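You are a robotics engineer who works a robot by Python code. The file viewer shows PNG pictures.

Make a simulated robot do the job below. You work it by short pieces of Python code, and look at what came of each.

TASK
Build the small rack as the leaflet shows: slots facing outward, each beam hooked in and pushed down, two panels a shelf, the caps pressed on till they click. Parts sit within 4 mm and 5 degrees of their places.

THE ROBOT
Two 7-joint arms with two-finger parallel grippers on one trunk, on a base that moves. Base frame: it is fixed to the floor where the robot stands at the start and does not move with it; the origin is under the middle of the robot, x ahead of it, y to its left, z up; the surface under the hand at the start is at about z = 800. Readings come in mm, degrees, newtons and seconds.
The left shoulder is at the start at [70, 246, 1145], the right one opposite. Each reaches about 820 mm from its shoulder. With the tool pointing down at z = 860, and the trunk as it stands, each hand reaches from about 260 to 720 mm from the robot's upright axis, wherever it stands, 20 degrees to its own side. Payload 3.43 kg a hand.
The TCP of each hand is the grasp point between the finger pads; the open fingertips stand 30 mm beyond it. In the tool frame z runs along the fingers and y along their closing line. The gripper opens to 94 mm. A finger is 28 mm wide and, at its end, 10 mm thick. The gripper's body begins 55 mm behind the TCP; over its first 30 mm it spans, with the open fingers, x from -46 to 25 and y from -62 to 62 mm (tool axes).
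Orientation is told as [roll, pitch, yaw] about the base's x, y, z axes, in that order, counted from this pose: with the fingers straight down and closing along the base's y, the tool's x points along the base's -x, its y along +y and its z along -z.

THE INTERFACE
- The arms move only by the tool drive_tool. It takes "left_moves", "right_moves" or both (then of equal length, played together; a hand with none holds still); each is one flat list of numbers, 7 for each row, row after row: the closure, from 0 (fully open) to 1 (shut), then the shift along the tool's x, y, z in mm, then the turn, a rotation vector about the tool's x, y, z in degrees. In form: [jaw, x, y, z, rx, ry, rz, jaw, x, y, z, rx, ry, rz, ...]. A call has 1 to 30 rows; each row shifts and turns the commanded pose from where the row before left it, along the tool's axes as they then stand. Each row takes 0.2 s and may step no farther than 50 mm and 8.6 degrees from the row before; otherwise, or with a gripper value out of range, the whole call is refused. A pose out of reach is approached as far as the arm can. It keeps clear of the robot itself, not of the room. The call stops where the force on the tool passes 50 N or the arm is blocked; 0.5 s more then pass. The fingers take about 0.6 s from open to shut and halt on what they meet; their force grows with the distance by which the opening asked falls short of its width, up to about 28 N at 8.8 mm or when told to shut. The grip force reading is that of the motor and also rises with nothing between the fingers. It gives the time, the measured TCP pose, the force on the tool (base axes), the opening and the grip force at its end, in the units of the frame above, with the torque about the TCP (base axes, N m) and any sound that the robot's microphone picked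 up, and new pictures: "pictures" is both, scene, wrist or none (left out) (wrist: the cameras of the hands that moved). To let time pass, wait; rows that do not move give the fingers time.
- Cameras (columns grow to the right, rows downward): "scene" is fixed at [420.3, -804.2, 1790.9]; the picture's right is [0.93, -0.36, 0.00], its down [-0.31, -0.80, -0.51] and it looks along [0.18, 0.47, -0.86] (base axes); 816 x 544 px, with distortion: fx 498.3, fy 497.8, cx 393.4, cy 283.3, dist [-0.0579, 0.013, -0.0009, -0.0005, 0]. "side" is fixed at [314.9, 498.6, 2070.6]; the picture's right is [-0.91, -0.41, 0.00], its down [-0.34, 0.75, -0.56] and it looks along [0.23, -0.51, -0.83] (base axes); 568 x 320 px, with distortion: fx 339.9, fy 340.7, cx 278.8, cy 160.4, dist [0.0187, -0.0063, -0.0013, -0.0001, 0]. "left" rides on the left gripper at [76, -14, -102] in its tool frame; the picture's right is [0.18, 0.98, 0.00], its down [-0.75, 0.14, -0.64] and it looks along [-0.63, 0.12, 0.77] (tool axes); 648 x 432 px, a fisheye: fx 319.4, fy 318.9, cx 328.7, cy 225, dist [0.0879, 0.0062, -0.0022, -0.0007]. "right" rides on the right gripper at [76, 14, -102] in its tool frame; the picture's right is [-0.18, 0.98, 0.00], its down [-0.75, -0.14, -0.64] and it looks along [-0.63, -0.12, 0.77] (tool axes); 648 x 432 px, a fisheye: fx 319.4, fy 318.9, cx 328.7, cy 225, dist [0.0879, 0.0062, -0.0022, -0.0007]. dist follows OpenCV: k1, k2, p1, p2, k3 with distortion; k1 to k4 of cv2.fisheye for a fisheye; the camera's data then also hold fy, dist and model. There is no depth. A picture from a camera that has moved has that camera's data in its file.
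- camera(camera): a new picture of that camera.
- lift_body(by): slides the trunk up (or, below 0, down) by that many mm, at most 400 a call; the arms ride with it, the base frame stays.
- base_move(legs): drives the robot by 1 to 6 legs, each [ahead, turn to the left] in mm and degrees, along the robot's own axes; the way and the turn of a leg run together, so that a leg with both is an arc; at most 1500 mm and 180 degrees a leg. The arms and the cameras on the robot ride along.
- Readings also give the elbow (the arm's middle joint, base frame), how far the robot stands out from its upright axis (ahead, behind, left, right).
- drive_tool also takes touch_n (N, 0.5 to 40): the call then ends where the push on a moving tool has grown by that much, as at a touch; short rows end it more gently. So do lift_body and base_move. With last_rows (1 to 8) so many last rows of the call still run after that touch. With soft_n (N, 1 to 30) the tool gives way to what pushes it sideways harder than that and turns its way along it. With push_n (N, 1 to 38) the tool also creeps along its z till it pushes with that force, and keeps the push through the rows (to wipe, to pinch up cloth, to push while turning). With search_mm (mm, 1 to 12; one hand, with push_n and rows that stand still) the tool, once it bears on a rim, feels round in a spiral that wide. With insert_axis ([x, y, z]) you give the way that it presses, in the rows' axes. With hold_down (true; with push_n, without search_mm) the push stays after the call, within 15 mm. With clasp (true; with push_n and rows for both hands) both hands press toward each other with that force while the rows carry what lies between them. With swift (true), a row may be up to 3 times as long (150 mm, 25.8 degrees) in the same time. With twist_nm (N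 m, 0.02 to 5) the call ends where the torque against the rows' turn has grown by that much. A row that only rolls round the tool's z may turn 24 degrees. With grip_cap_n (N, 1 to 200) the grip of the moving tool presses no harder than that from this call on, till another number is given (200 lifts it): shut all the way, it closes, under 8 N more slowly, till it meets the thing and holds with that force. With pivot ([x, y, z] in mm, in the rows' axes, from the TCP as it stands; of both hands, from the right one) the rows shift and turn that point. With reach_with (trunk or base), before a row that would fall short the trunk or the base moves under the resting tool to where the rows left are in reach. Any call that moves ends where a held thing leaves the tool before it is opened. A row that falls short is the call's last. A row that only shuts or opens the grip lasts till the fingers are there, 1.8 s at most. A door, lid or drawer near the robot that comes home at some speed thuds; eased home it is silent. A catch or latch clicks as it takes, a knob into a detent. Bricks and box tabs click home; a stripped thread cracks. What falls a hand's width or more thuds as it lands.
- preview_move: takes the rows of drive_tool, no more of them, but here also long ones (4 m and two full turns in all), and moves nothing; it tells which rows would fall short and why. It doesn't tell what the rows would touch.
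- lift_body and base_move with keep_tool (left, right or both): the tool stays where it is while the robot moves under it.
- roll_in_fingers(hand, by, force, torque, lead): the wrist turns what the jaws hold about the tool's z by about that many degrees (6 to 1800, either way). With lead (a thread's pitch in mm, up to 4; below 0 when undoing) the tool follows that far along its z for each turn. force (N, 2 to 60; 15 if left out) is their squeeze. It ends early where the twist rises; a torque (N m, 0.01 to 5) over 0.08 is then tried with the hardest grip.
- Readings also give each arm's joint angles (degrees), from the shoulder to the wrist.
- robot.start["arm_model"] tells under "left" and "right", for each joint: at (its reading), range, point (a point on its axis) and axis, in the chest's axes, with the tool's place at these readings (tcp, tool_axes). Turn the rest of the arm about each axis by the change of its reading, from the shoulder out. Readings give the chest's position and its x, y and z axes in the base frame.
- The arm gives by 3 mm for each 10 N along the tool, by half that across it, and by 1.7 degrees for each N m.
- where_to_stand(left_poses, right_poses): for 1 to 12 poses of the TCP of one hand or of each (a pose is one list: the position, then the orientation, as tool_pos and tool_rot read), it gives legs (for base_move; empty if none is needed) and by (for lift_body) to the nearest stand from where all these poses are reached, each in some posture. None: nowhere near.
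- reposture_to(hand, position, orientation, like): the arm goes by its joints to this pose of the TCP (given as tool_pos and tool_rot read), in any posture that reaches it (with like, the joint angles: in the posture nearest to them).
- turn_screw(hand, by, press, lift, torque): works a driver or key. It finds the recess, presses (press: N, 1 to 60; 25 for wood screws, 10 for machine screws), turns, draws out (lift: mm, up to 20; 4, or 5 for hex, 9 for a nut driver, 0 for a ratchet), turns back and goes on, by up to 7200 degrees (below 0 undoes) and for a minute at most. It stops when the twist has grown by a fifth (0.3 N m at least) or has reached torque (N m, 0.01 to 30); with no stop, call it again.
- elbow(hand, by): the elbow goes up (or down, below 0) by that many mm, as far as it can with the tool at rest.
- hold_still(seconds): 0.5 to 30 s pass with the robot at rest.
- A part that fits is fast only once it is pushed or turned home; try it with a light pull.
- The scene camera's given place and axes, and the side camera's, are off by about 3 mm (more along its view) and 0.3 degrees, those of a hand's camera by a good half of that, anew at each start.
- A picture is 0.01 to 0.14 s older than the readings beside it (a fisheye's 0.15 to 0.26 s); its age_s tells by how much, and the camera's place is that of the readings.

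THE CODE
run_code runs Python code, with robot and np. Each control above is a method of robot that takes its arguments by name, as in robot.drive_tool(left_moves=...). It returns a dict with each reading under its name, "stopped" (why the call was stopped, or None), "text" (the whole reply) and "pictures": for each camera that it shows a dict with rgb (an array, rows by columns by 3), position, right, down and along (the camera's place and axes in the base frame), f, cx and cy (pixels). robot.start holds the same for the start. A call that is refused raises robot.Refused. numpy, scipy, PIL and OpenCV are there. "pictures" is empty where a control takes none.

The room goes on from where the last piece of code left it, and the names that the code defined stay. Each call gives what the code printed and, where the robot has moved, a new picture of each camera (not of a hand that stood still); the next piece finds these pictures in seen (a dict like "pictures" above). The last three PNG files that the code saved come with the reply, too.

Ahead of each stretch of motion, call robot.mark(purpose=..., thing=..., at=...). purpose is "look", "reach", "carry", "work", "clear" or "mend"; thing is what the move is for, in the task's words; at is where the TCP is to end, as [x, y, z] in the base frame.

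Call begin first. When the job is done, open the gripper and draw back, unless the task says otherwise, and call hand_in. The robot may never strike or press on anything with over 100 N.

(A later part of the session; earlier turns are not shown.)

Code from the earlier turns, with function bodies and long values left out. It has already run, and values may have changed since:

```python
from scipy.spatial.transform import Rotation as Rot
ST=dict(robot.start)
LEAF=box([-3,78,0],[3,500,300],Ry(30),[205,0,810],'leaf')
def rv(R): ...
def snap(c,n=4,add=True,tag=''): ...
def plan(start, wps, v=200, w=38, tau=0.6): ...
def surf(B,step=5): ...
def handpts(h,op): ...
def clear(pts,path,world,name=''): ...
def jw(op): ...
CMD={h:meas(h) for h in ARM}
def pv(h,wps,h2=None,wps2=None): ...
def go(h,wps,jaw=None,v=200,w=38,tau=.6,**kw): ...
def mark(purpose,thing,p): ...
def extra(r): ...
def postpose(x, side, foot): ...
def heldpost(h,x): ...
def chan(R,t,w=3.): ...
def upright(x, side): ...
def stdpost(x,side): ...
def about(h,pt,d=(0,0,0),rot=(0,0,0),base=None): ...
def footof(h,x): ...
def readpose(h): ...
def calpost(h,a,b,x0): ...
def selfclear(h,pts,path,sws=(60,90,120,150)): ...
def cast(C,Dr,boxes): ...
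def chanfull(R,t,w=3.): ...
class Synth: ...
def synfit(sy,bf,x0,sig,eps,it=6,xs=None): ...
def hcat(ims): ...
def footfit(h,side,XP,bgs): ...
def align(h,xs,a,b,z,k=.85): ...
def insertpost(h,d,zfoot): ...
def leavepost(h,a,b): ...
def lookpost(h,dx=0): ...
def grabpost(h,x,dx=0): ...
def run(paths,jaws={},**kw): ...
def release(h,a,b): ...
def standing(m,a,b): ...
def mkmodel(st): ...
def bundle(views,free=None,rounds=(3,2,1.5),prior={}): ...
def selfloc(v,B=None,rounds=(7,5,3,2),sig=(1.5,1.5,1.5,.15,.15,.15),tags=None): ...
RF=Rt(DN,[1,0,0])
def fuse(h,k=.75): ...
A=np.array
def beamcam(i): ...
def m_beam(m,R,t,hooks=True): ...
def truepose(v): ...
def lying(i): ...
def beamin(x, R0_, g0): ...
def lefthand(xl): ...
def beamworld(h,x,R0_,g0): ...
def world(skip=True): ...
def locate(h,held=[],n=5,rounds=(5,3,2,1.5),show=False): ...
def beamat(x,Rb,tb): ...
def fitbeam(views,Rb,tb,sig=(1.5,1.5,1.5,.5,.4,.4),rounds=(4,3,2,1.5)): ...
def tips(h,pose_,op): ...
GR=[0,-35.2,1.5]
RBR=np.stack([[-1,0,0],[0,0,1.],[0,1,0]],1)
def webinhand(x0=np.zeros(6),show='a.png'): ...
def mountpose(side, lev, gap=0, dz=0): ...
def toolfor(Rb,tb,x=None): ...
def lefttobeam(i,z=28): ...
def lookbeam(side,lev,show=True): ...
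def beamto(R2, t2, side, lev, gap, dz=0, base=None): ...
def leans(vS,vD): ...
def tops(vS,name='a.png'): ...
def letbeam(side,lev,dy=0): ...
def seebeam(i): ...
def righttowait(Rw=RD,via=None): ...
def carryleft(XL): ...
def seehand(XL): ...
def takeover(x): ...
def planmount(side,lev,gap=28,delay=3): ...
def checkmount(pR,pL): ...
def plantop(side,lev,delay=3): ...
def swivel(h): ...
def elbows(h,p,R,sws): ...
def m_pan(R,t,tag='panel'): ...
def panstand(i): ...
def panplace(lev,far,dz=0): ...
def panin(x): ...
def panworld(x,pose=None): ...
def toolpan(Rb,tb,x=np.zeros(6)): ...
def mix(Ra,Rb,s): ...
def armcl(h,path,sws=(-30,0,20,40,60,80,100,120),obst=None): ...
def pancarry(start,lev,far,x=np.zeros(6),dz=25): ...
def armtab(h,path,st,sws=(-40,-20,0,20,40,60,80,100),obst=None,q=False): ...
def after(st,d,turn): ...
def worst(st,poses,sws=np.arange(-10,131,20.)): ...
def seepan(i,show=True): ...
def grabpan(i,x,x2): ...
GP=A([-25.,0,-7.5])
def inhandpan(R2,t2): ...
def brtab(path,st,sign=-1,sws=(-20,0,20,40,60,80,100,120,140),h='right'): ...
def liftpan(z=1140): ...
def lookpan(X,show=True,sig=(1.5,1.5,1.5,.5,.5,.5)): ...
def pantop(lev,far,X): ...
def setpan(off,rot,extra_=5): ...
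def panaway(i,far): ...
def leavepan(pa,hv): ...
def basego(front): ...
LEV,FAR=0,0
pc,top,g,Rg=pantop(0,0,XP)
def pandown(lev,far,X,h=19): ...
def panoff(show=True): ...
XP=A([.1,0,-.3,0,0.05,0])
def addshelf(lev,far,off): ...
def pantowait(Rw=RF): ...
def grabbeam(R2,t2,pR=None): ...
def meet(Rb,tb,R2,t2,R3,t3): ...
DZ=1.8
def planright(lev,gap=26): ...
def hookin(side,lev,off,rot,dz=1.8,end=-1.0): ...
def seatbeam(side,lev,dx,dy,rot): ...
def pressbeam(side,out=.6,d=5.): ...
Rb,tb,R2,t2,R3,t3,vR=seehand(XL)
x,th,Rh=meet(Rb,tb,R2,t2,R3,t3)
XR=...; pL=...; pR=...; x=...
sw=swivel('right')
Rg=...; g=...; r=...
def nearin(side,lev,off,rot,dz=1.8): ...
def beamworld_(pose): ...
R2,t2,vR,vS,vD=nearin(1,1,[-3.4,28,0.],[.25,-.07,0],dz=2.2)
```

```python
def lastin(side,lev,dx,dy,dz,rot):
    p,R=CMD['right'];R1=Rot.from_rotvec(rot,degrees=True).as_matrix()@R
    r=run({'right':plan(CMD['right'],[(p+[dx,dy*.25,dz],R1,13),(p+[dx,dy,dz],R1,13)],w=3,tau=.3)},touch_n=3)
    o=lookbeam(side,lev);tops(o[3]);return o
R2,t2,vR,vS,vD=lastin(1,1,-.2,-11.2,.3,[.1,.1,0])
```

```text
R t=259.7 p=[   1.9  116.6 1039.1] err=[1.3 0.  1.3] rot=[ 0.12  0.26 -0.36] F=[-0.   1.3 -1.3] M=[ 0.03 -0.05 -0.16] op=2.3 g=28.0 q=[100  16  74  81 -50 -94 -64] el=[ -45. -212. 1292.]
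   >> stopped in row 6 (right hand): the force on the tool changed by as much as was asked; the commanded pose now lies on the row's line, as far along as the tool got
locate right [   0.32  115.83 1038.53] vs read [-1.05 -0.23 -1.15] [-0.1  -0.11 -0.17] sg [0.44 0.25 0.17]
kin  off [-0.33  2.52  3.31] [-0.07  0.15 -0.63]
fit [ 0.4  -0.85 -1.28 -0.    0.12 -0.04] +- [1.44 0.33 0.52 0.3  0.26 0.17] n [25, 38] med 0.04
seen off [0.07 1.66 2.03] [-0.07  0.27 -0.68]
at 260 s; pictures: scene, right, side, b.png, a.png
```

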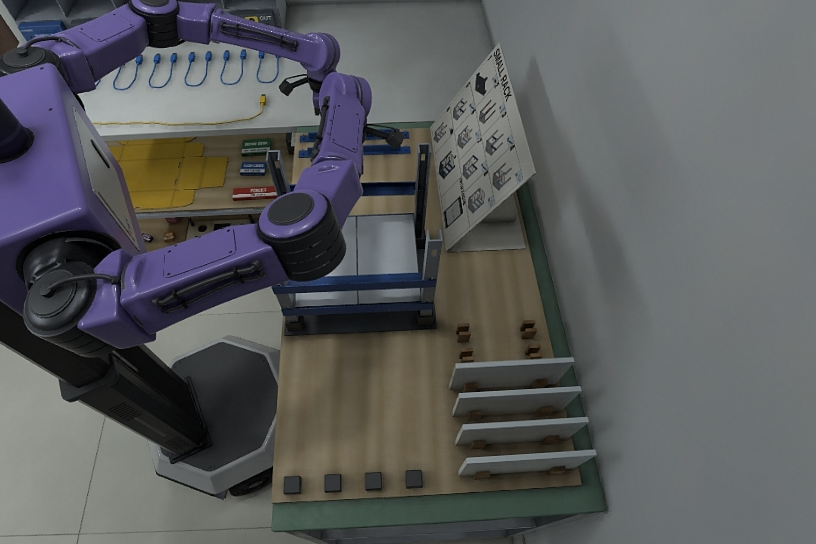

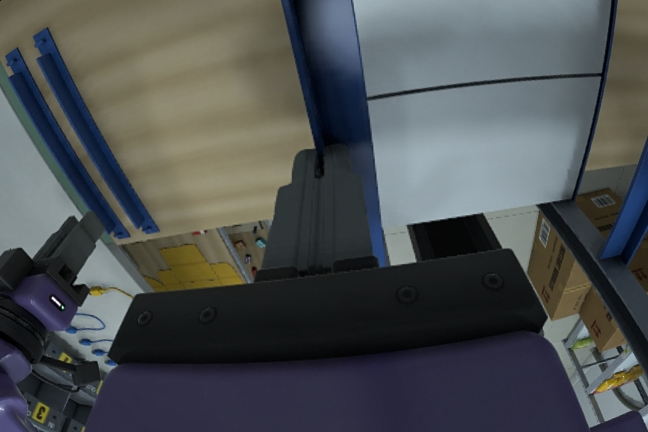

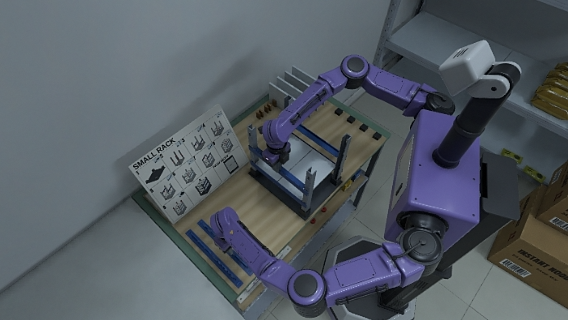

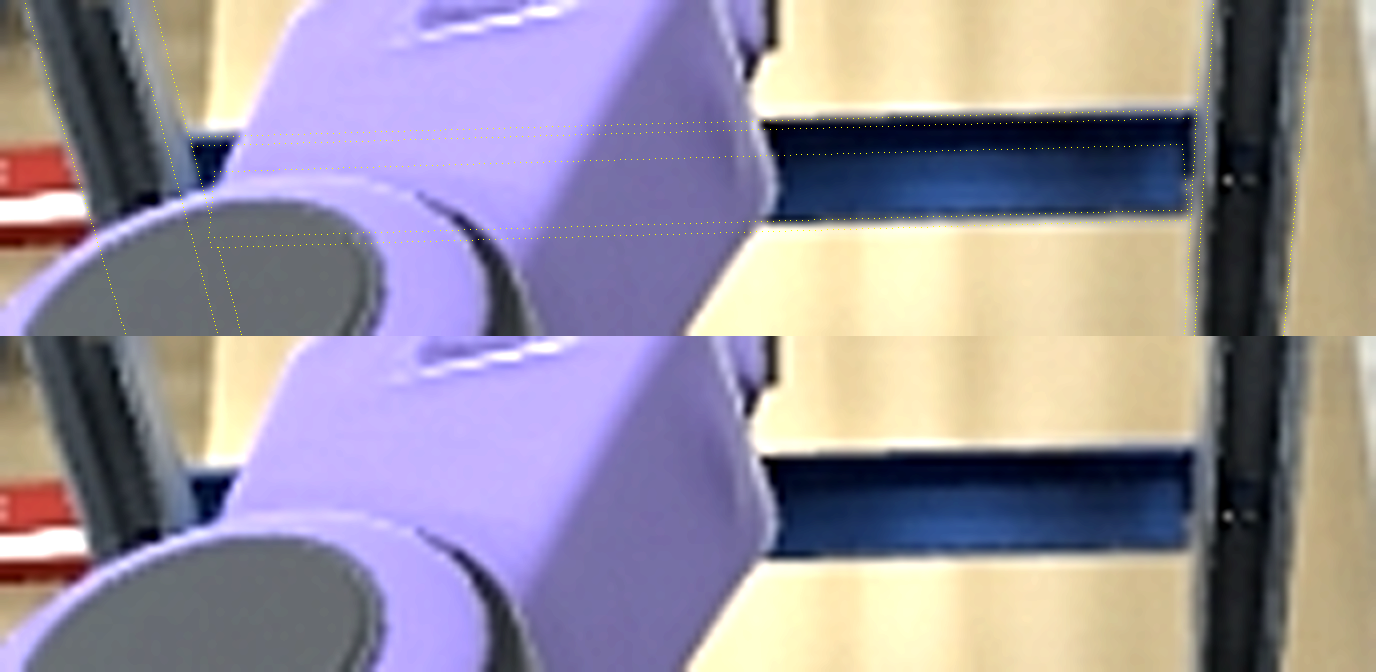

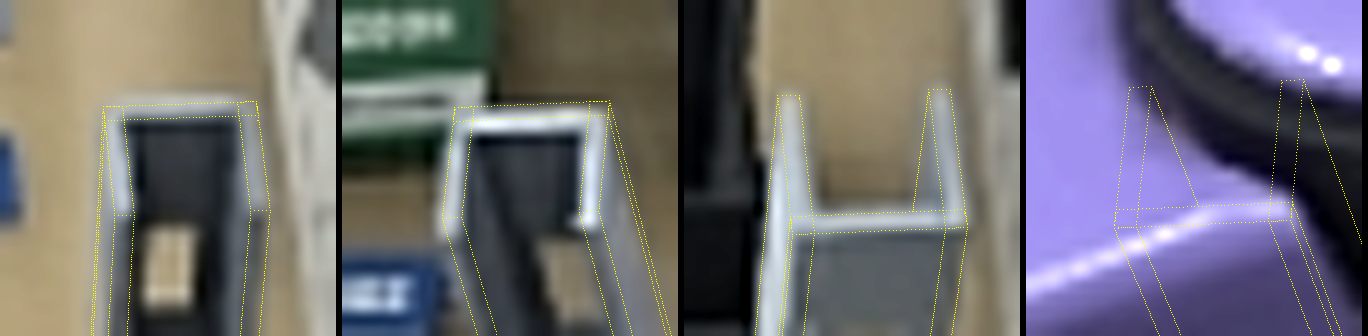

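```python
p,R=CMD['right'];R1=Rot.from_rotvec([0,-.22,.35],degrees=True).as_matrix()@R
path=[(p+[0,1.8,-.5],R),(p+[-.4,3,-1.6],R1),(p+[-.4,2,-1.6],R1),(p+[-.4,0,-1.6],R1),(p+[-.4,-1.8,-1.6],R1),(p+[-.4,-3.3,-1.6],R1)]
r=run({'right':path},touch_n=3)
R2,t2,vR,vS,vD=lookbeam(1,1);tops(vS);print('read off',beamworld_(readpose('right'))-mountpose(1,1)[1])
```

```text
R t=261.3 p=[   1.   112.2 1036.1] err=[ 1.1 -0.4 -0.8] rot=[ 0.17 -0.13  0.47] F=[ 0.8  2.  -0.6] M=[ 0.07 -0.01 -0.06] op=2.3 g=28.0 q=[100  17  74  82 -51 -93 -65] el=[ -44. -220. 1292.]
locate right [  -0.41  112.15 1036.11] vs read [-1.34  0.32 -0.59] [-0.03  0.   -0.07] sg [0.46 0.27 0.18]
kin  off [-0.88 -1.06  0.89] [ 0.11 -0.18  0.13]
fit [ 1.73 -1.17 -0.44  0.01  0.13 -0.03] +- [0.97 0.33 0.51 0.3  0.26 0.17] n [26, 40] med 0.07
seen off [ 0.85 -2.23  0.45] [ 0.11 -0.05  0.09]
read off [ 0.46 -1.36  1.48]
at 261 s; pictures: scene, right, side, b.png, a.png
```

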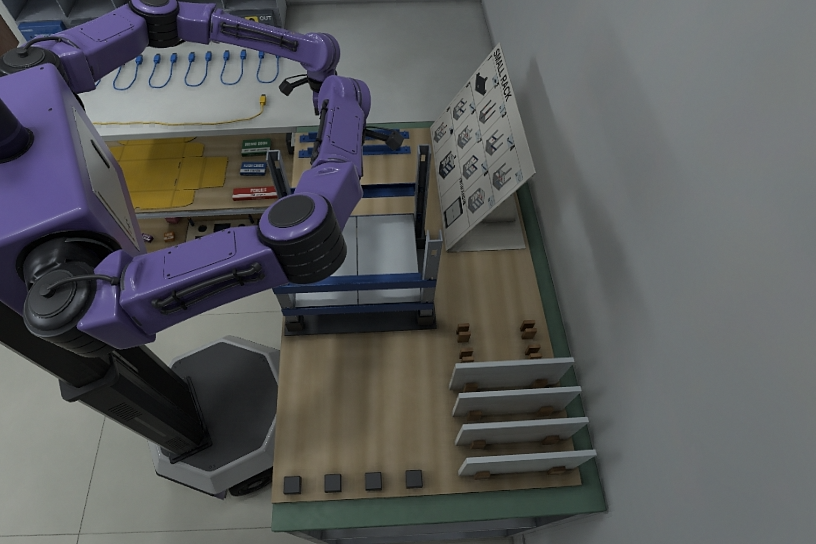

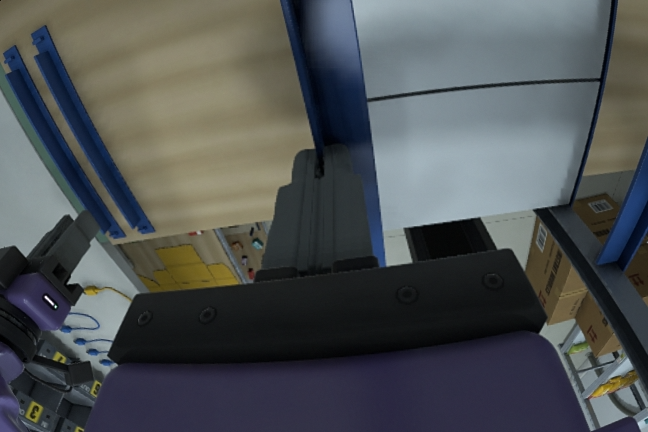

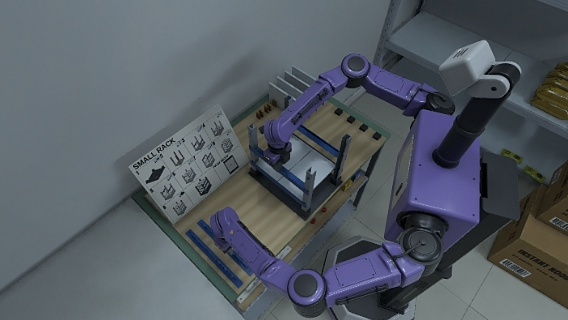

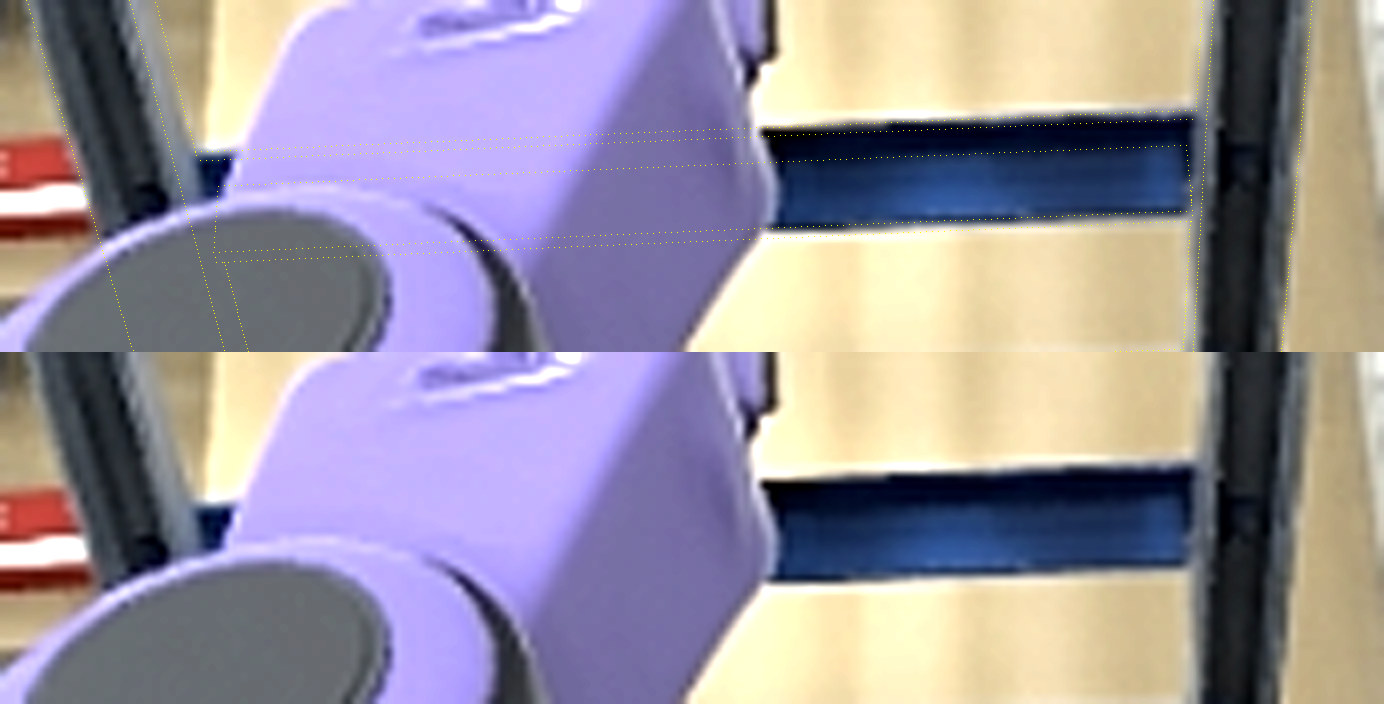

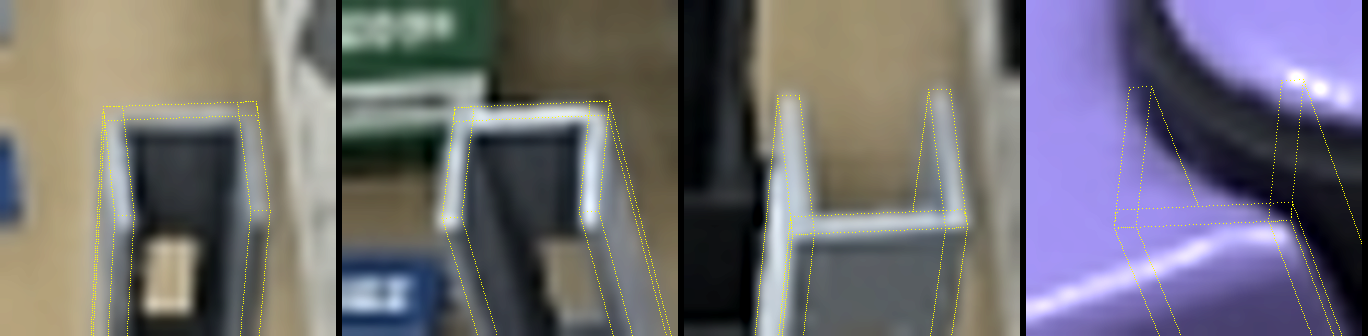

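```python
R2,t2,vR,vS,vD=seatbeam(1,1,.4,.4,[-.1,.1,-.1])
```

```text
R t=263.7 p=[   1.4  111.8 1025.3] err=[ 1.4 -0.8  1.7] rot=[-0.01 -0.12  0.26] F=[-0.4  1.2  0.2] M=[ 0.07  0.   -0.03] op=2.3 g=28.2 q=[ 99  16  73  82 -52 -92 -66] el=[ -43. -210. 1287.]
   >> stopped in row 10 (right hand): the force on the tool changed by as much as was asked; the commanded pose now lies on the row's line, as far along as the tool got
sank 11.004966034453673
locate right [   0.03  111.16 1024.46] vs read [-0.35 -0.66 -1.23] [ 0.08  0.03 -0.05] sg [0.42 0.25 0.16]
kin  off [ -0.47  -2.04 -10.75] [ 0.13 -0.15  0.16]
fit [-0.   -0.16 -0.78  0.    0.1  -0.  ] +- [1.33 0.34 0.52 0.3  0.26 0.17] n [24, 37] med 0.06
seen off [ -0.47  -2.2  -11.53] [ 0.13 -0.05  0.16]
at 264 s; pictures: scene, right, side, b.png, a.png
```

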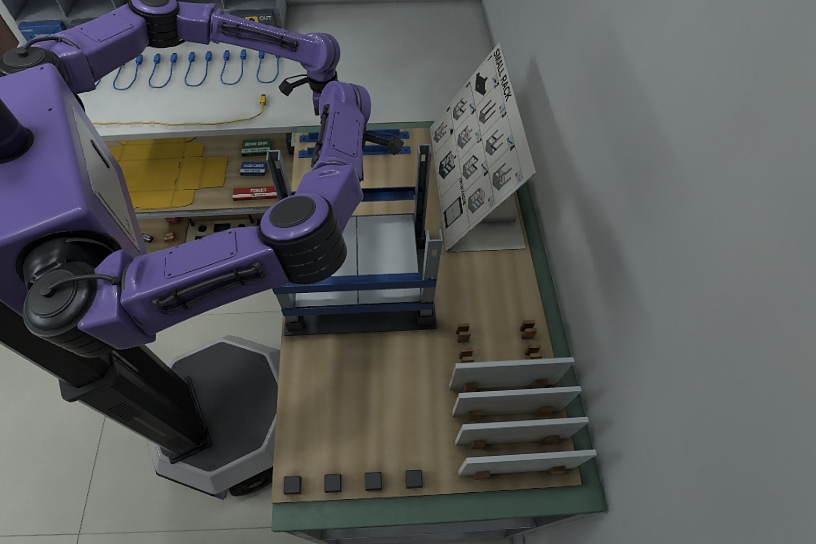

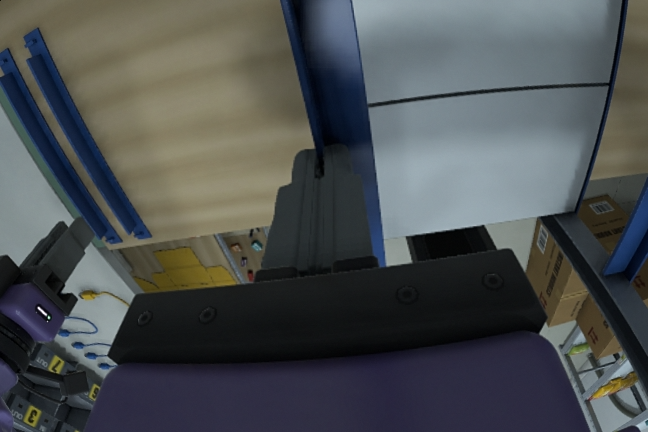

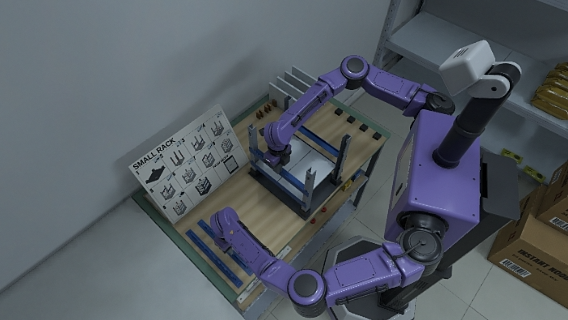

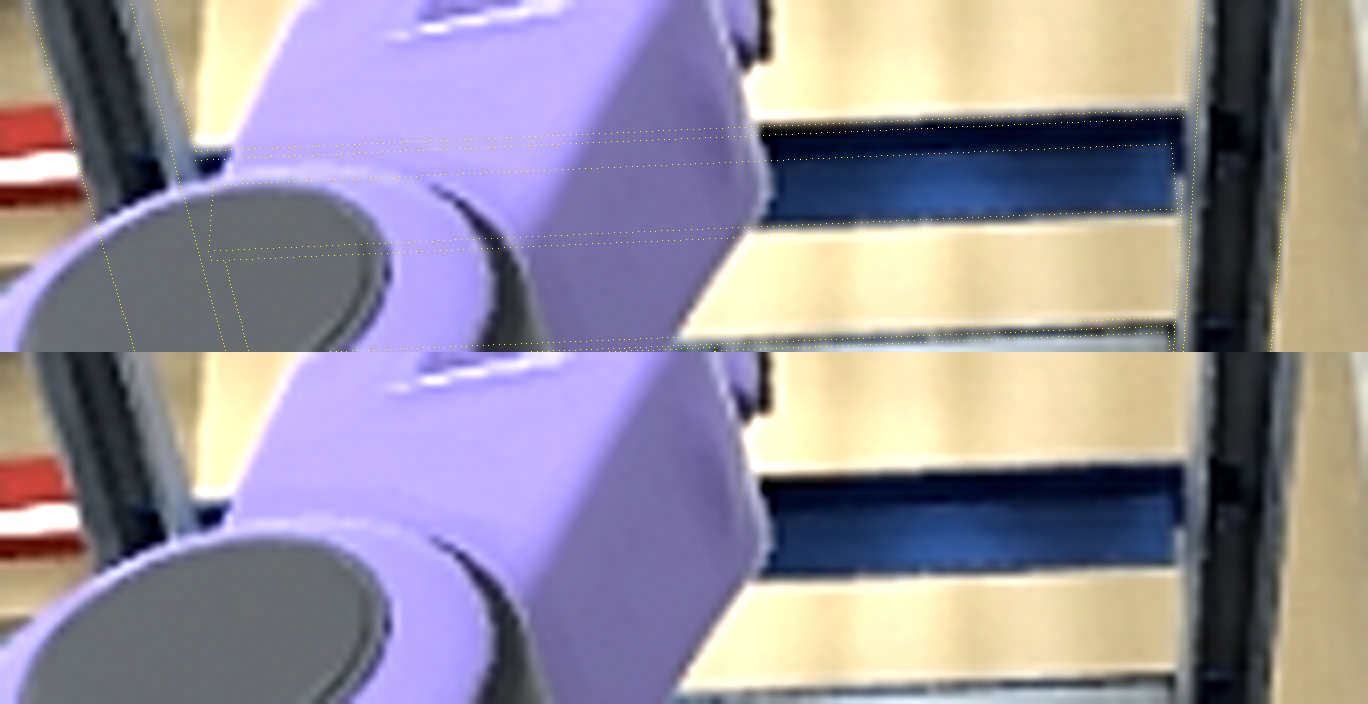

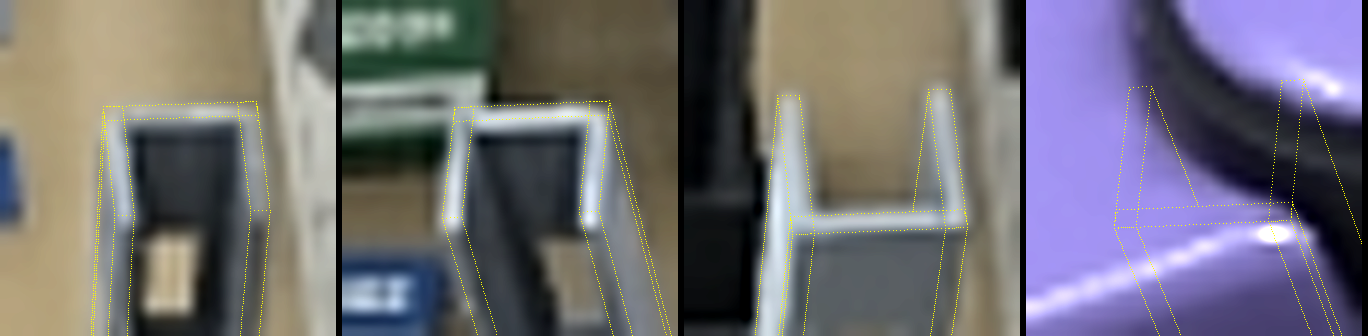

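```python
pressbeam(1,2.8,5)
letbeam(1,1,0)
def topanel(i):
    CMD['right']=readpose('right');p,R=CMD['right'];g,Rg=toolpan(*panstand(i))
    w=[(p+[0,0,25],R,100),(A([5,85,max(1130,p[2]+50)]),RF),(A([60,10,1200.]),RF),(A([215,max(g[1]+40,-230),1185.]),RF),(g+[0,0,125],Rg),(g+[0,0,45],Rg,130)]
    return plan(CMD['right'],w,v=230,w=40)
path=topanel(2);clear(handpts('right',32),path[2:],world(),'hand');pv('right',path);print(len(path))
tops(snap('scene',6,False))
```

```text
R t=264.5 p=[   1.5  114.2 1023.3] err=[ 1.5 -0.   3.8] rot=[-0.13 -0.05  0.03] F=[-0.5 -0.7  9.3] M=[-0.04  0.06 -0.03] op=2.3 g=28.0 q=[ 99  16  73  81 -52 -92 -66] el=[ -44. -211. 1285.]
   >> left_mean force: [0.04, 0.41, 0.21]
   >> right_mean force: [-0.36, -0.22, 8.13]
pressed [0.98 2.6  0.16]
R t=265.1 p=[   1.1  114.3 1023.5] err=[ 1.1  0.4 -1. ] rot=[-0.13 -0.05  0.13] F=[-1.4 -0.2  1.3] M=[-0.02  0.02 -0.05] op=2.3 g=28.4 q=[ 99  16  72  81 -52 -92 -66] el=[ -45. -211. 1283.]
eased [ 1.75  3.23 -0.17]
R t=265.9 p=[   1.   114.2 1024.7] err=[1.  0.2 0.2] rot=[-0.33  0.55  0.13] F=[-0.3  0.6  0.4] M=[-0.03 -0.02 -0.02] op=20.3 g=0.1 q=[ 99  16  73  80 -51 -92 -66] el=[ -45. -208. 1287.]
   >> left_mean force: [-0.07, 0.15, -0.01]
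   >> right_mean force: [-0.12, 0.28, 0.91]
clear hand 19 {}
preview right every row is in reach
21
at 266 s; pictures: scene, right, side, a.png
```

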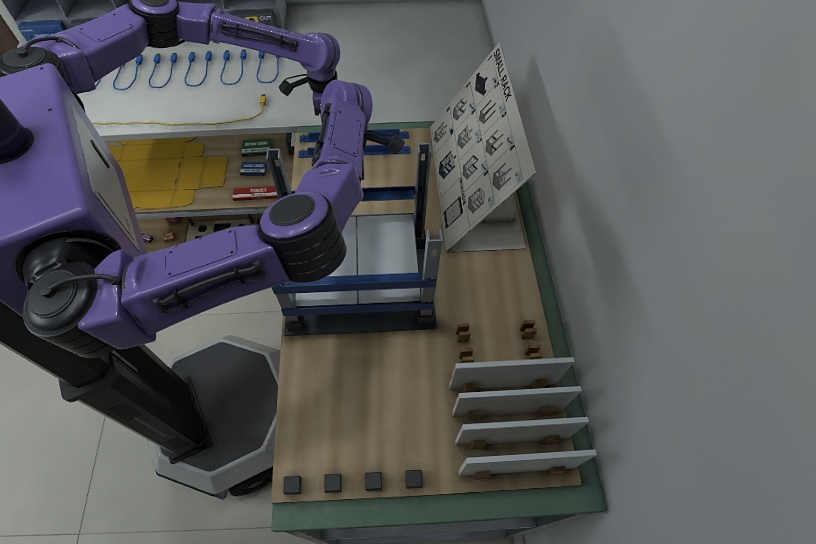

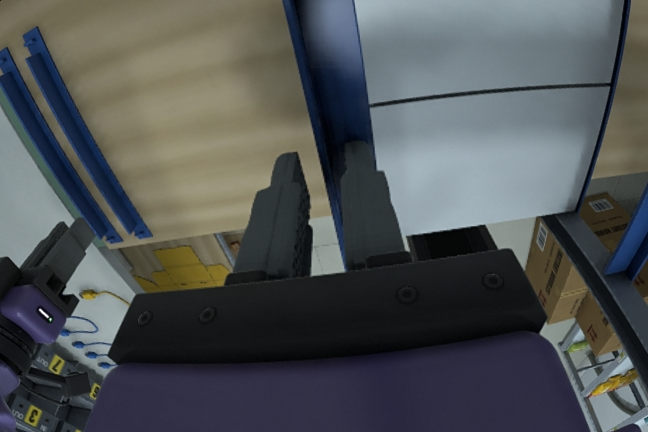

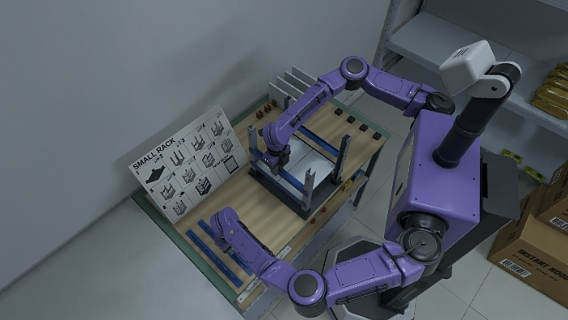

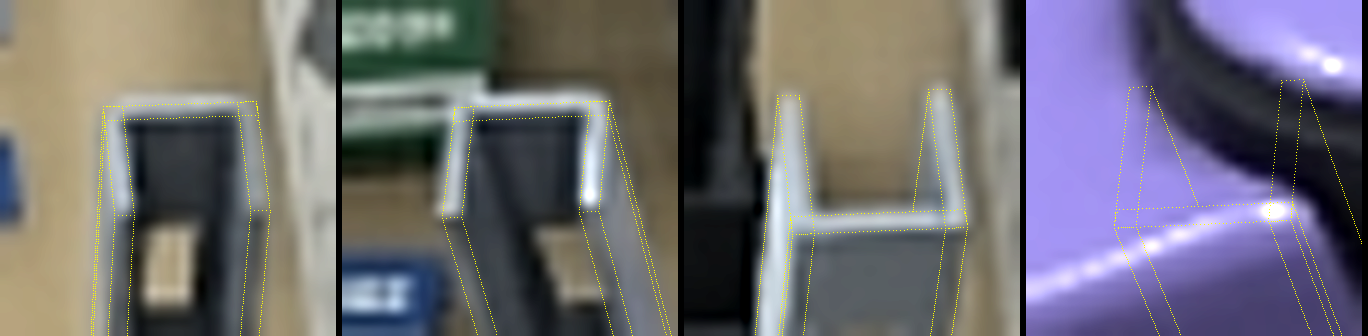

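```python
mark('reach','panel',toolpan(*panstand(2))[0])
r=run({'right':path},{'right':[jw(20)]*4+[jw(32)]});print(swivel('right'))
x,x2,R2,t2=seepan(2)
```

```text
R t=270.5 p=[ 264.9 -258.7  984.5] err=[ 1.8 -0.5 -1.3] rot=[-0.   -0.2   0.23] F=[0.3 0.7 0.4] M=[-0.04  0.04  0.  ] op=32.4 g=0.1 q=[  89   47   75   48  -52  -94 -128] el=[ -46. -368. 1237.]
(np.float64(104.0), np.float64(1.0389741033344047))
locate right [ 263.16 -259.67  988.1 ] vs read [-1.67 -0.62  2.31] [-0.03  0.14 -0.09] sg [0.18 0.31 0.16]
fit [ 0.21  0.32 -0.21  0.03 -0.   -0.02] +- [1.82 0.08 0.3  0.07 0.05 0.08] n [326] med 0.09
fit [ 0.08  0.09 -0.    0.07 -0.   -0.13] +- [0.43 0.38 0.1  0.18 0.05 0.23] n [79] med 0.04
at 270 s; pictures: scene, right, side, a.png
```

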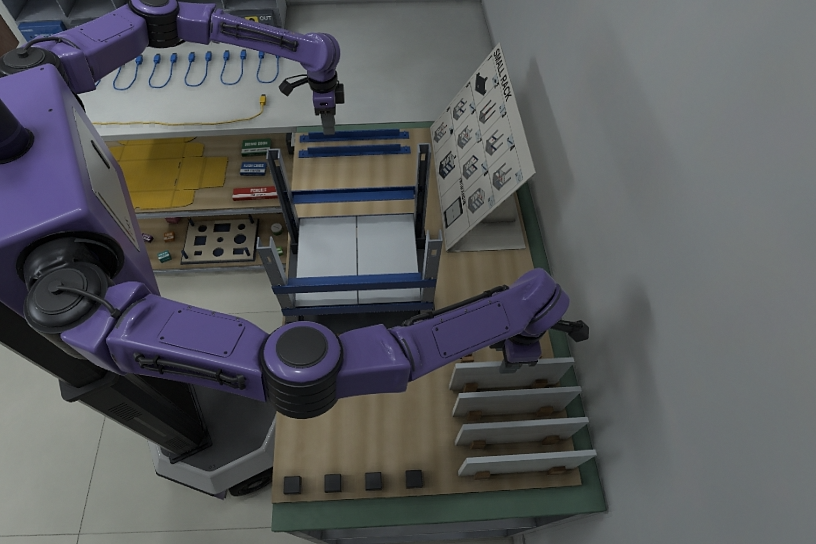

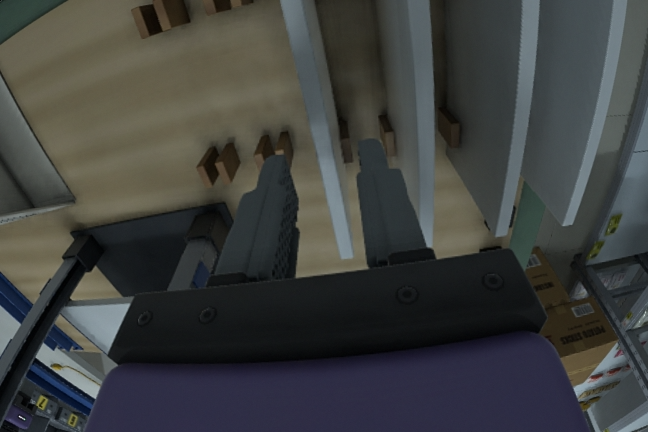

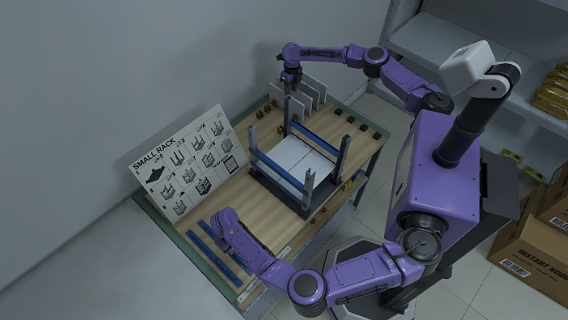

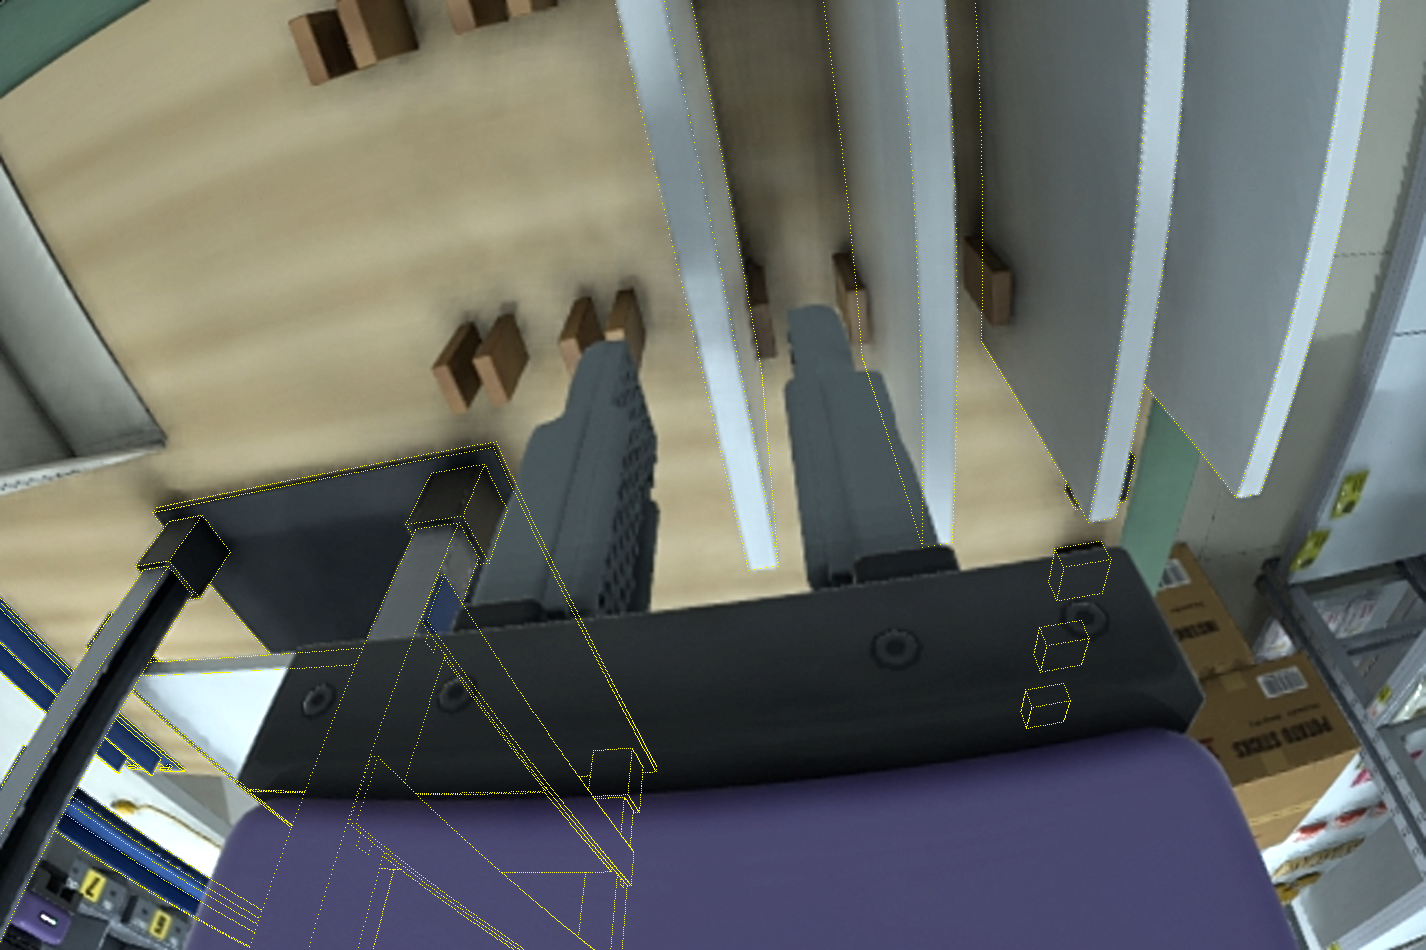

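```python
def fetchpan(i):
    global XP,pc,top,g,Rg
    XP=grabpan(i,x,x2)
    if not 8<ST['right_opening']<10.5: print('opening?');return False
    r=liftpan()
    if not(8<ST['right_opening']<10.5) or r['stopped']: return False
    r=basego(False)
    if r['stopped']: return False
    pc,top,g,Rg=pantop(LEV,FAR,XP);PP=surf(m_pan(*panin(XP)))
    clear(PP,pc,world(),'panel');clear(handpts('right',10),pc,world(),'hand');print(top,g,len(pc))
    dn=plan((top,Rg),[(A([top[0],top[1],g[2]+40]),Rg),(g+[0,0,18],Rg),(g,Rg),(g-[42,0,0],Rg)],v=200);clear(handpts('right',24),dn,world(),'hand down')
    pv('right',pc[2::3]+[pc[-1],(A([top[0],top[1],g[2]+40]),Rg),(g,Rg),(g-[45,0,0],Rg)]);return True
LEV,FAR=1,1
fetchpan(2)
```

```text
R t=272.5 p=[ 264.5 -256.2  939.9] err=[ 1.3  1.7 -0.9] rot=[-0.13 -0.2  -0.15] F=[-0.6  0.3  0.4] M=[-0.06 -0.01  0.09] op=9.4 g=28.4 q=[  83   44   78   44  -55  -88 -131] el=[ -48. -355. 1218.]
   >> left_mean force: [0.01, -0.02, 0.04]
   >> right_mean force: [-0.2, -0.05, -0.05]
locate right [ 262.78 -257.18  939.38] vs read [-2.15 -0.77 -1.44] [-0.   -0.08 -0.12] sg [0.13 0.27 0.16]
in hand [ 0.38  0.77 -1.43  0.12 -0.33 -0.29]
R t=274.9 p=[ 260.9 -257.8 1139.8] err=[ 3.1 -0.6 -0.2] rot=[0.1  0.23 0.13] F=[ 0.7  0.  -0.7] M=[-0.    0.09  0.  ] op=9.3 g=27.9 q=[ 105   48   76   50  -42 -116 -116] el=[ -55. -371. 1298.]
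R t=277.1 p=[  58.3 -352.  1138.3] err=[ 1.1  0.5 -1.2] rot=[-0.    0.02 -0.02] F=[-0.3 -0.9 -1. ] M=[-0.    0.03  0.02] op=9.3 g=28.0 q=[ 105   48   76   50  -42 -116 -116] el=[-255. -467. 1294.]
leg -221.94458232227686 0.17230330487397438 stand [-693.7 -177.8   24.1 1248.9] None
clear panel 20 {}
clear hand 20 {'standing': (16.7, 19, [-47.0, -20.0, -120.0])}
[ -13.06  -28.53 1155.  ] [ -5.06 -25.53 998.9 ] 20
clear hand down 9 {'standing': (7.2, 6, [107.0, 6.0, -114.0]), 'mledge': (16.4, 5, [-47.0, -20.0, -104.0]), 'shelf': (23.1, 8, [-25.0, -62.0, -72.0])}
preview right every row is in reach
at 277 s; pictures: scene, right, left, side
```

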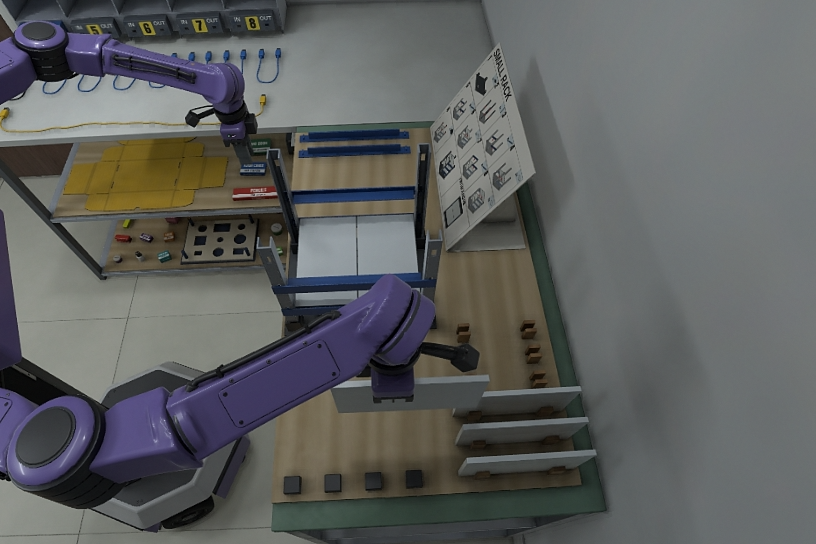

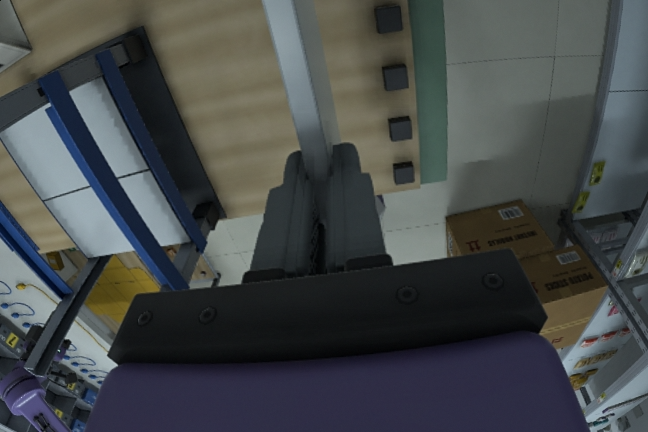

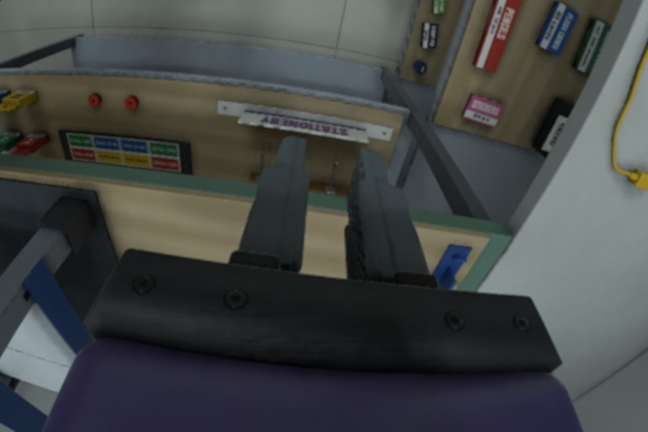

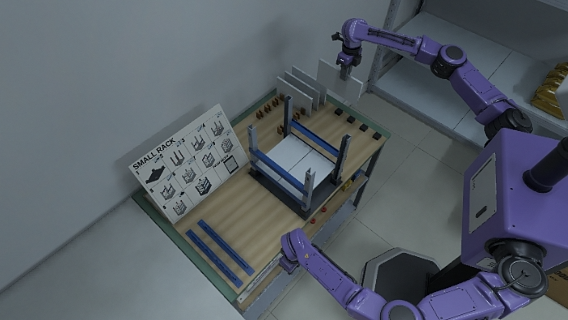

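```python
def totop():
    r=run({'right':pc});print(swivel('right'))
    R2,t2,vR,vS,vD=lookpan(XP,False);Rm,tm=panplace(LEV,FAR);print('off',t2-tm,rv(R2@Rm.T),'tool off',CMD['right'][0]-top)
    p,R=CMD['right'];Rh=R.T@R2;th=R.T@(t2-p);return np.concatenate([th+Rh@GP,rv(Rh)]),t2-tm
Xs,o=totop()
```

```text
R t=281.5 p=[ -11.4  -26.1 1152.6] err=[ 1.6  2.4 -2.4] rot=[-0.2   0.1  -0.15] F=[ 0.5 -0.8 -2.2] M=[-0.06  0.11  0.  ] op=9.3 g=27.8 q=[ 107   17   53   90 -130 -105 -117] el=[-248. -319. 1316.]
(np.float64(124.0), np.float64(3.3016617107078203))
locate right [ -12.42  -26.23 1153.89] vs read [-0.25 -0.4   0.45] [-0.04 -0.02 -0.08] sg [0.34 0.37 0.33]
fit [ 0.83 -1.63 -0.82  0.07  0.15  0.24] +- [0.19 0.36 0.5  0.12 0.31 0.14] n [166, 35] med 0.06
in hand seen [-1.28 -0.84 -0.5   0.15 -0.09  0.07] assumed [ 0.38  0.   -1.43  0.   -0.33  0.  ]
off [ -6.45  -2.35 154.05] [-0.17  0.24  0.05] tool off [ 0.63  2.3  -1.11]
at 282 s; pictures: scene, right, side
```

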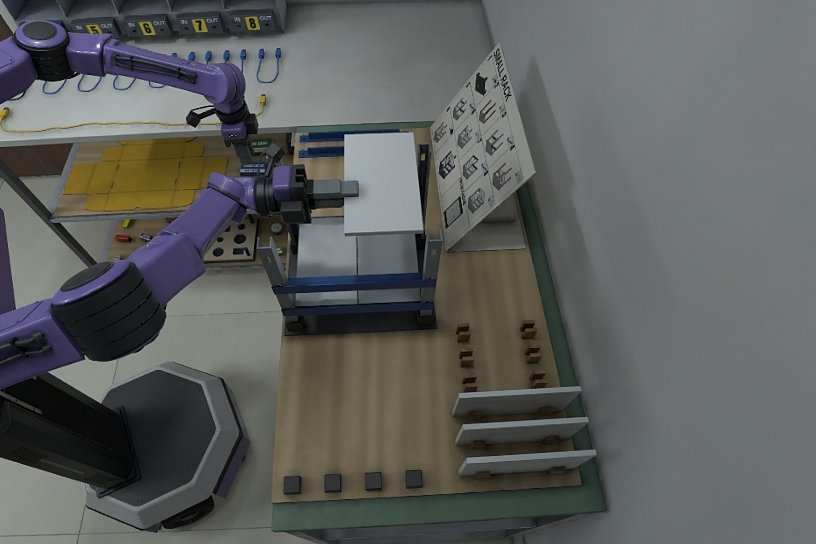

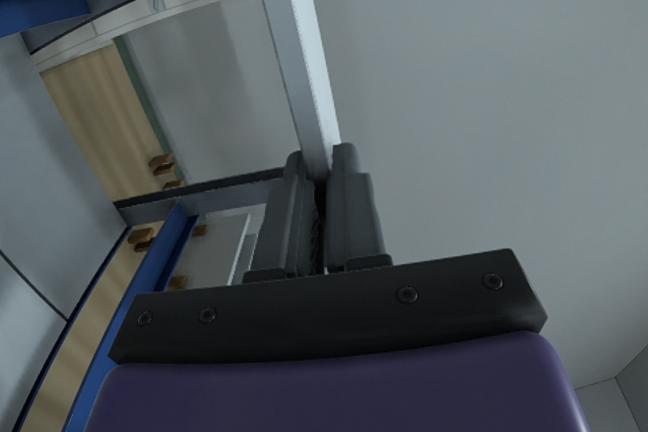

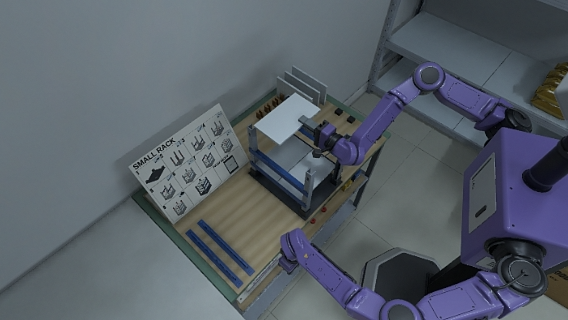

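```python
XP=A([-.2,0,-.9,0,-.2,0])
r=run({'right':pandown(LEV,FAR,XP)});print(swivel('right'))
off,rot=panoff();print(off,rot)
```

```text
R t=283.9 p=[  -6.9  -26.6 1019.2] err=[ 0.7 -1.7  1.3] rot=[0.2  0.1  0.49] F=[ 0.3 -0.9 -1.8] M=[-0.05  0.09 -0.02] op=9.3 g=27.9 q=[  92    9   45   76 -136 -103 -106] el=[-254. -278. 1238.]
(np.float64(128.0), np.float64(2.9407863102004916))
locate right [  -7.41  -27.33 1020.29] vs read [-0.12 -1.04  0.62] [ 0.04 -0.07 -0.09] sg [0.41 0.33 0.29]
fit [-0.96  0.03 -1.39 -0.02  0.23  0.14] +- [0.21 0.36 0.55 0.15 0.3  0.16] n [152, 35] med 0.04
in hand seen [-0.19 -1.35 -1.8   0.23 -0.06 -0.02] assumed [-0.2  0.  -0.9  0.  -0.2  0. ]
seen off [-2.95 -2.3  20.11] [0.25 0.31 0.54] 
kin off [-1.99 -2.33 21.5 ] [0.26 0.07 0.4 ] 
read off [-1.91 -1.29 20.85] [0.22 0.14 0.49]
[-2.66 -2.11 20.85] [0.26 0.19 0.47]
at 284 s; pictures: scene, right, side, b.png, c.png, a.png
```

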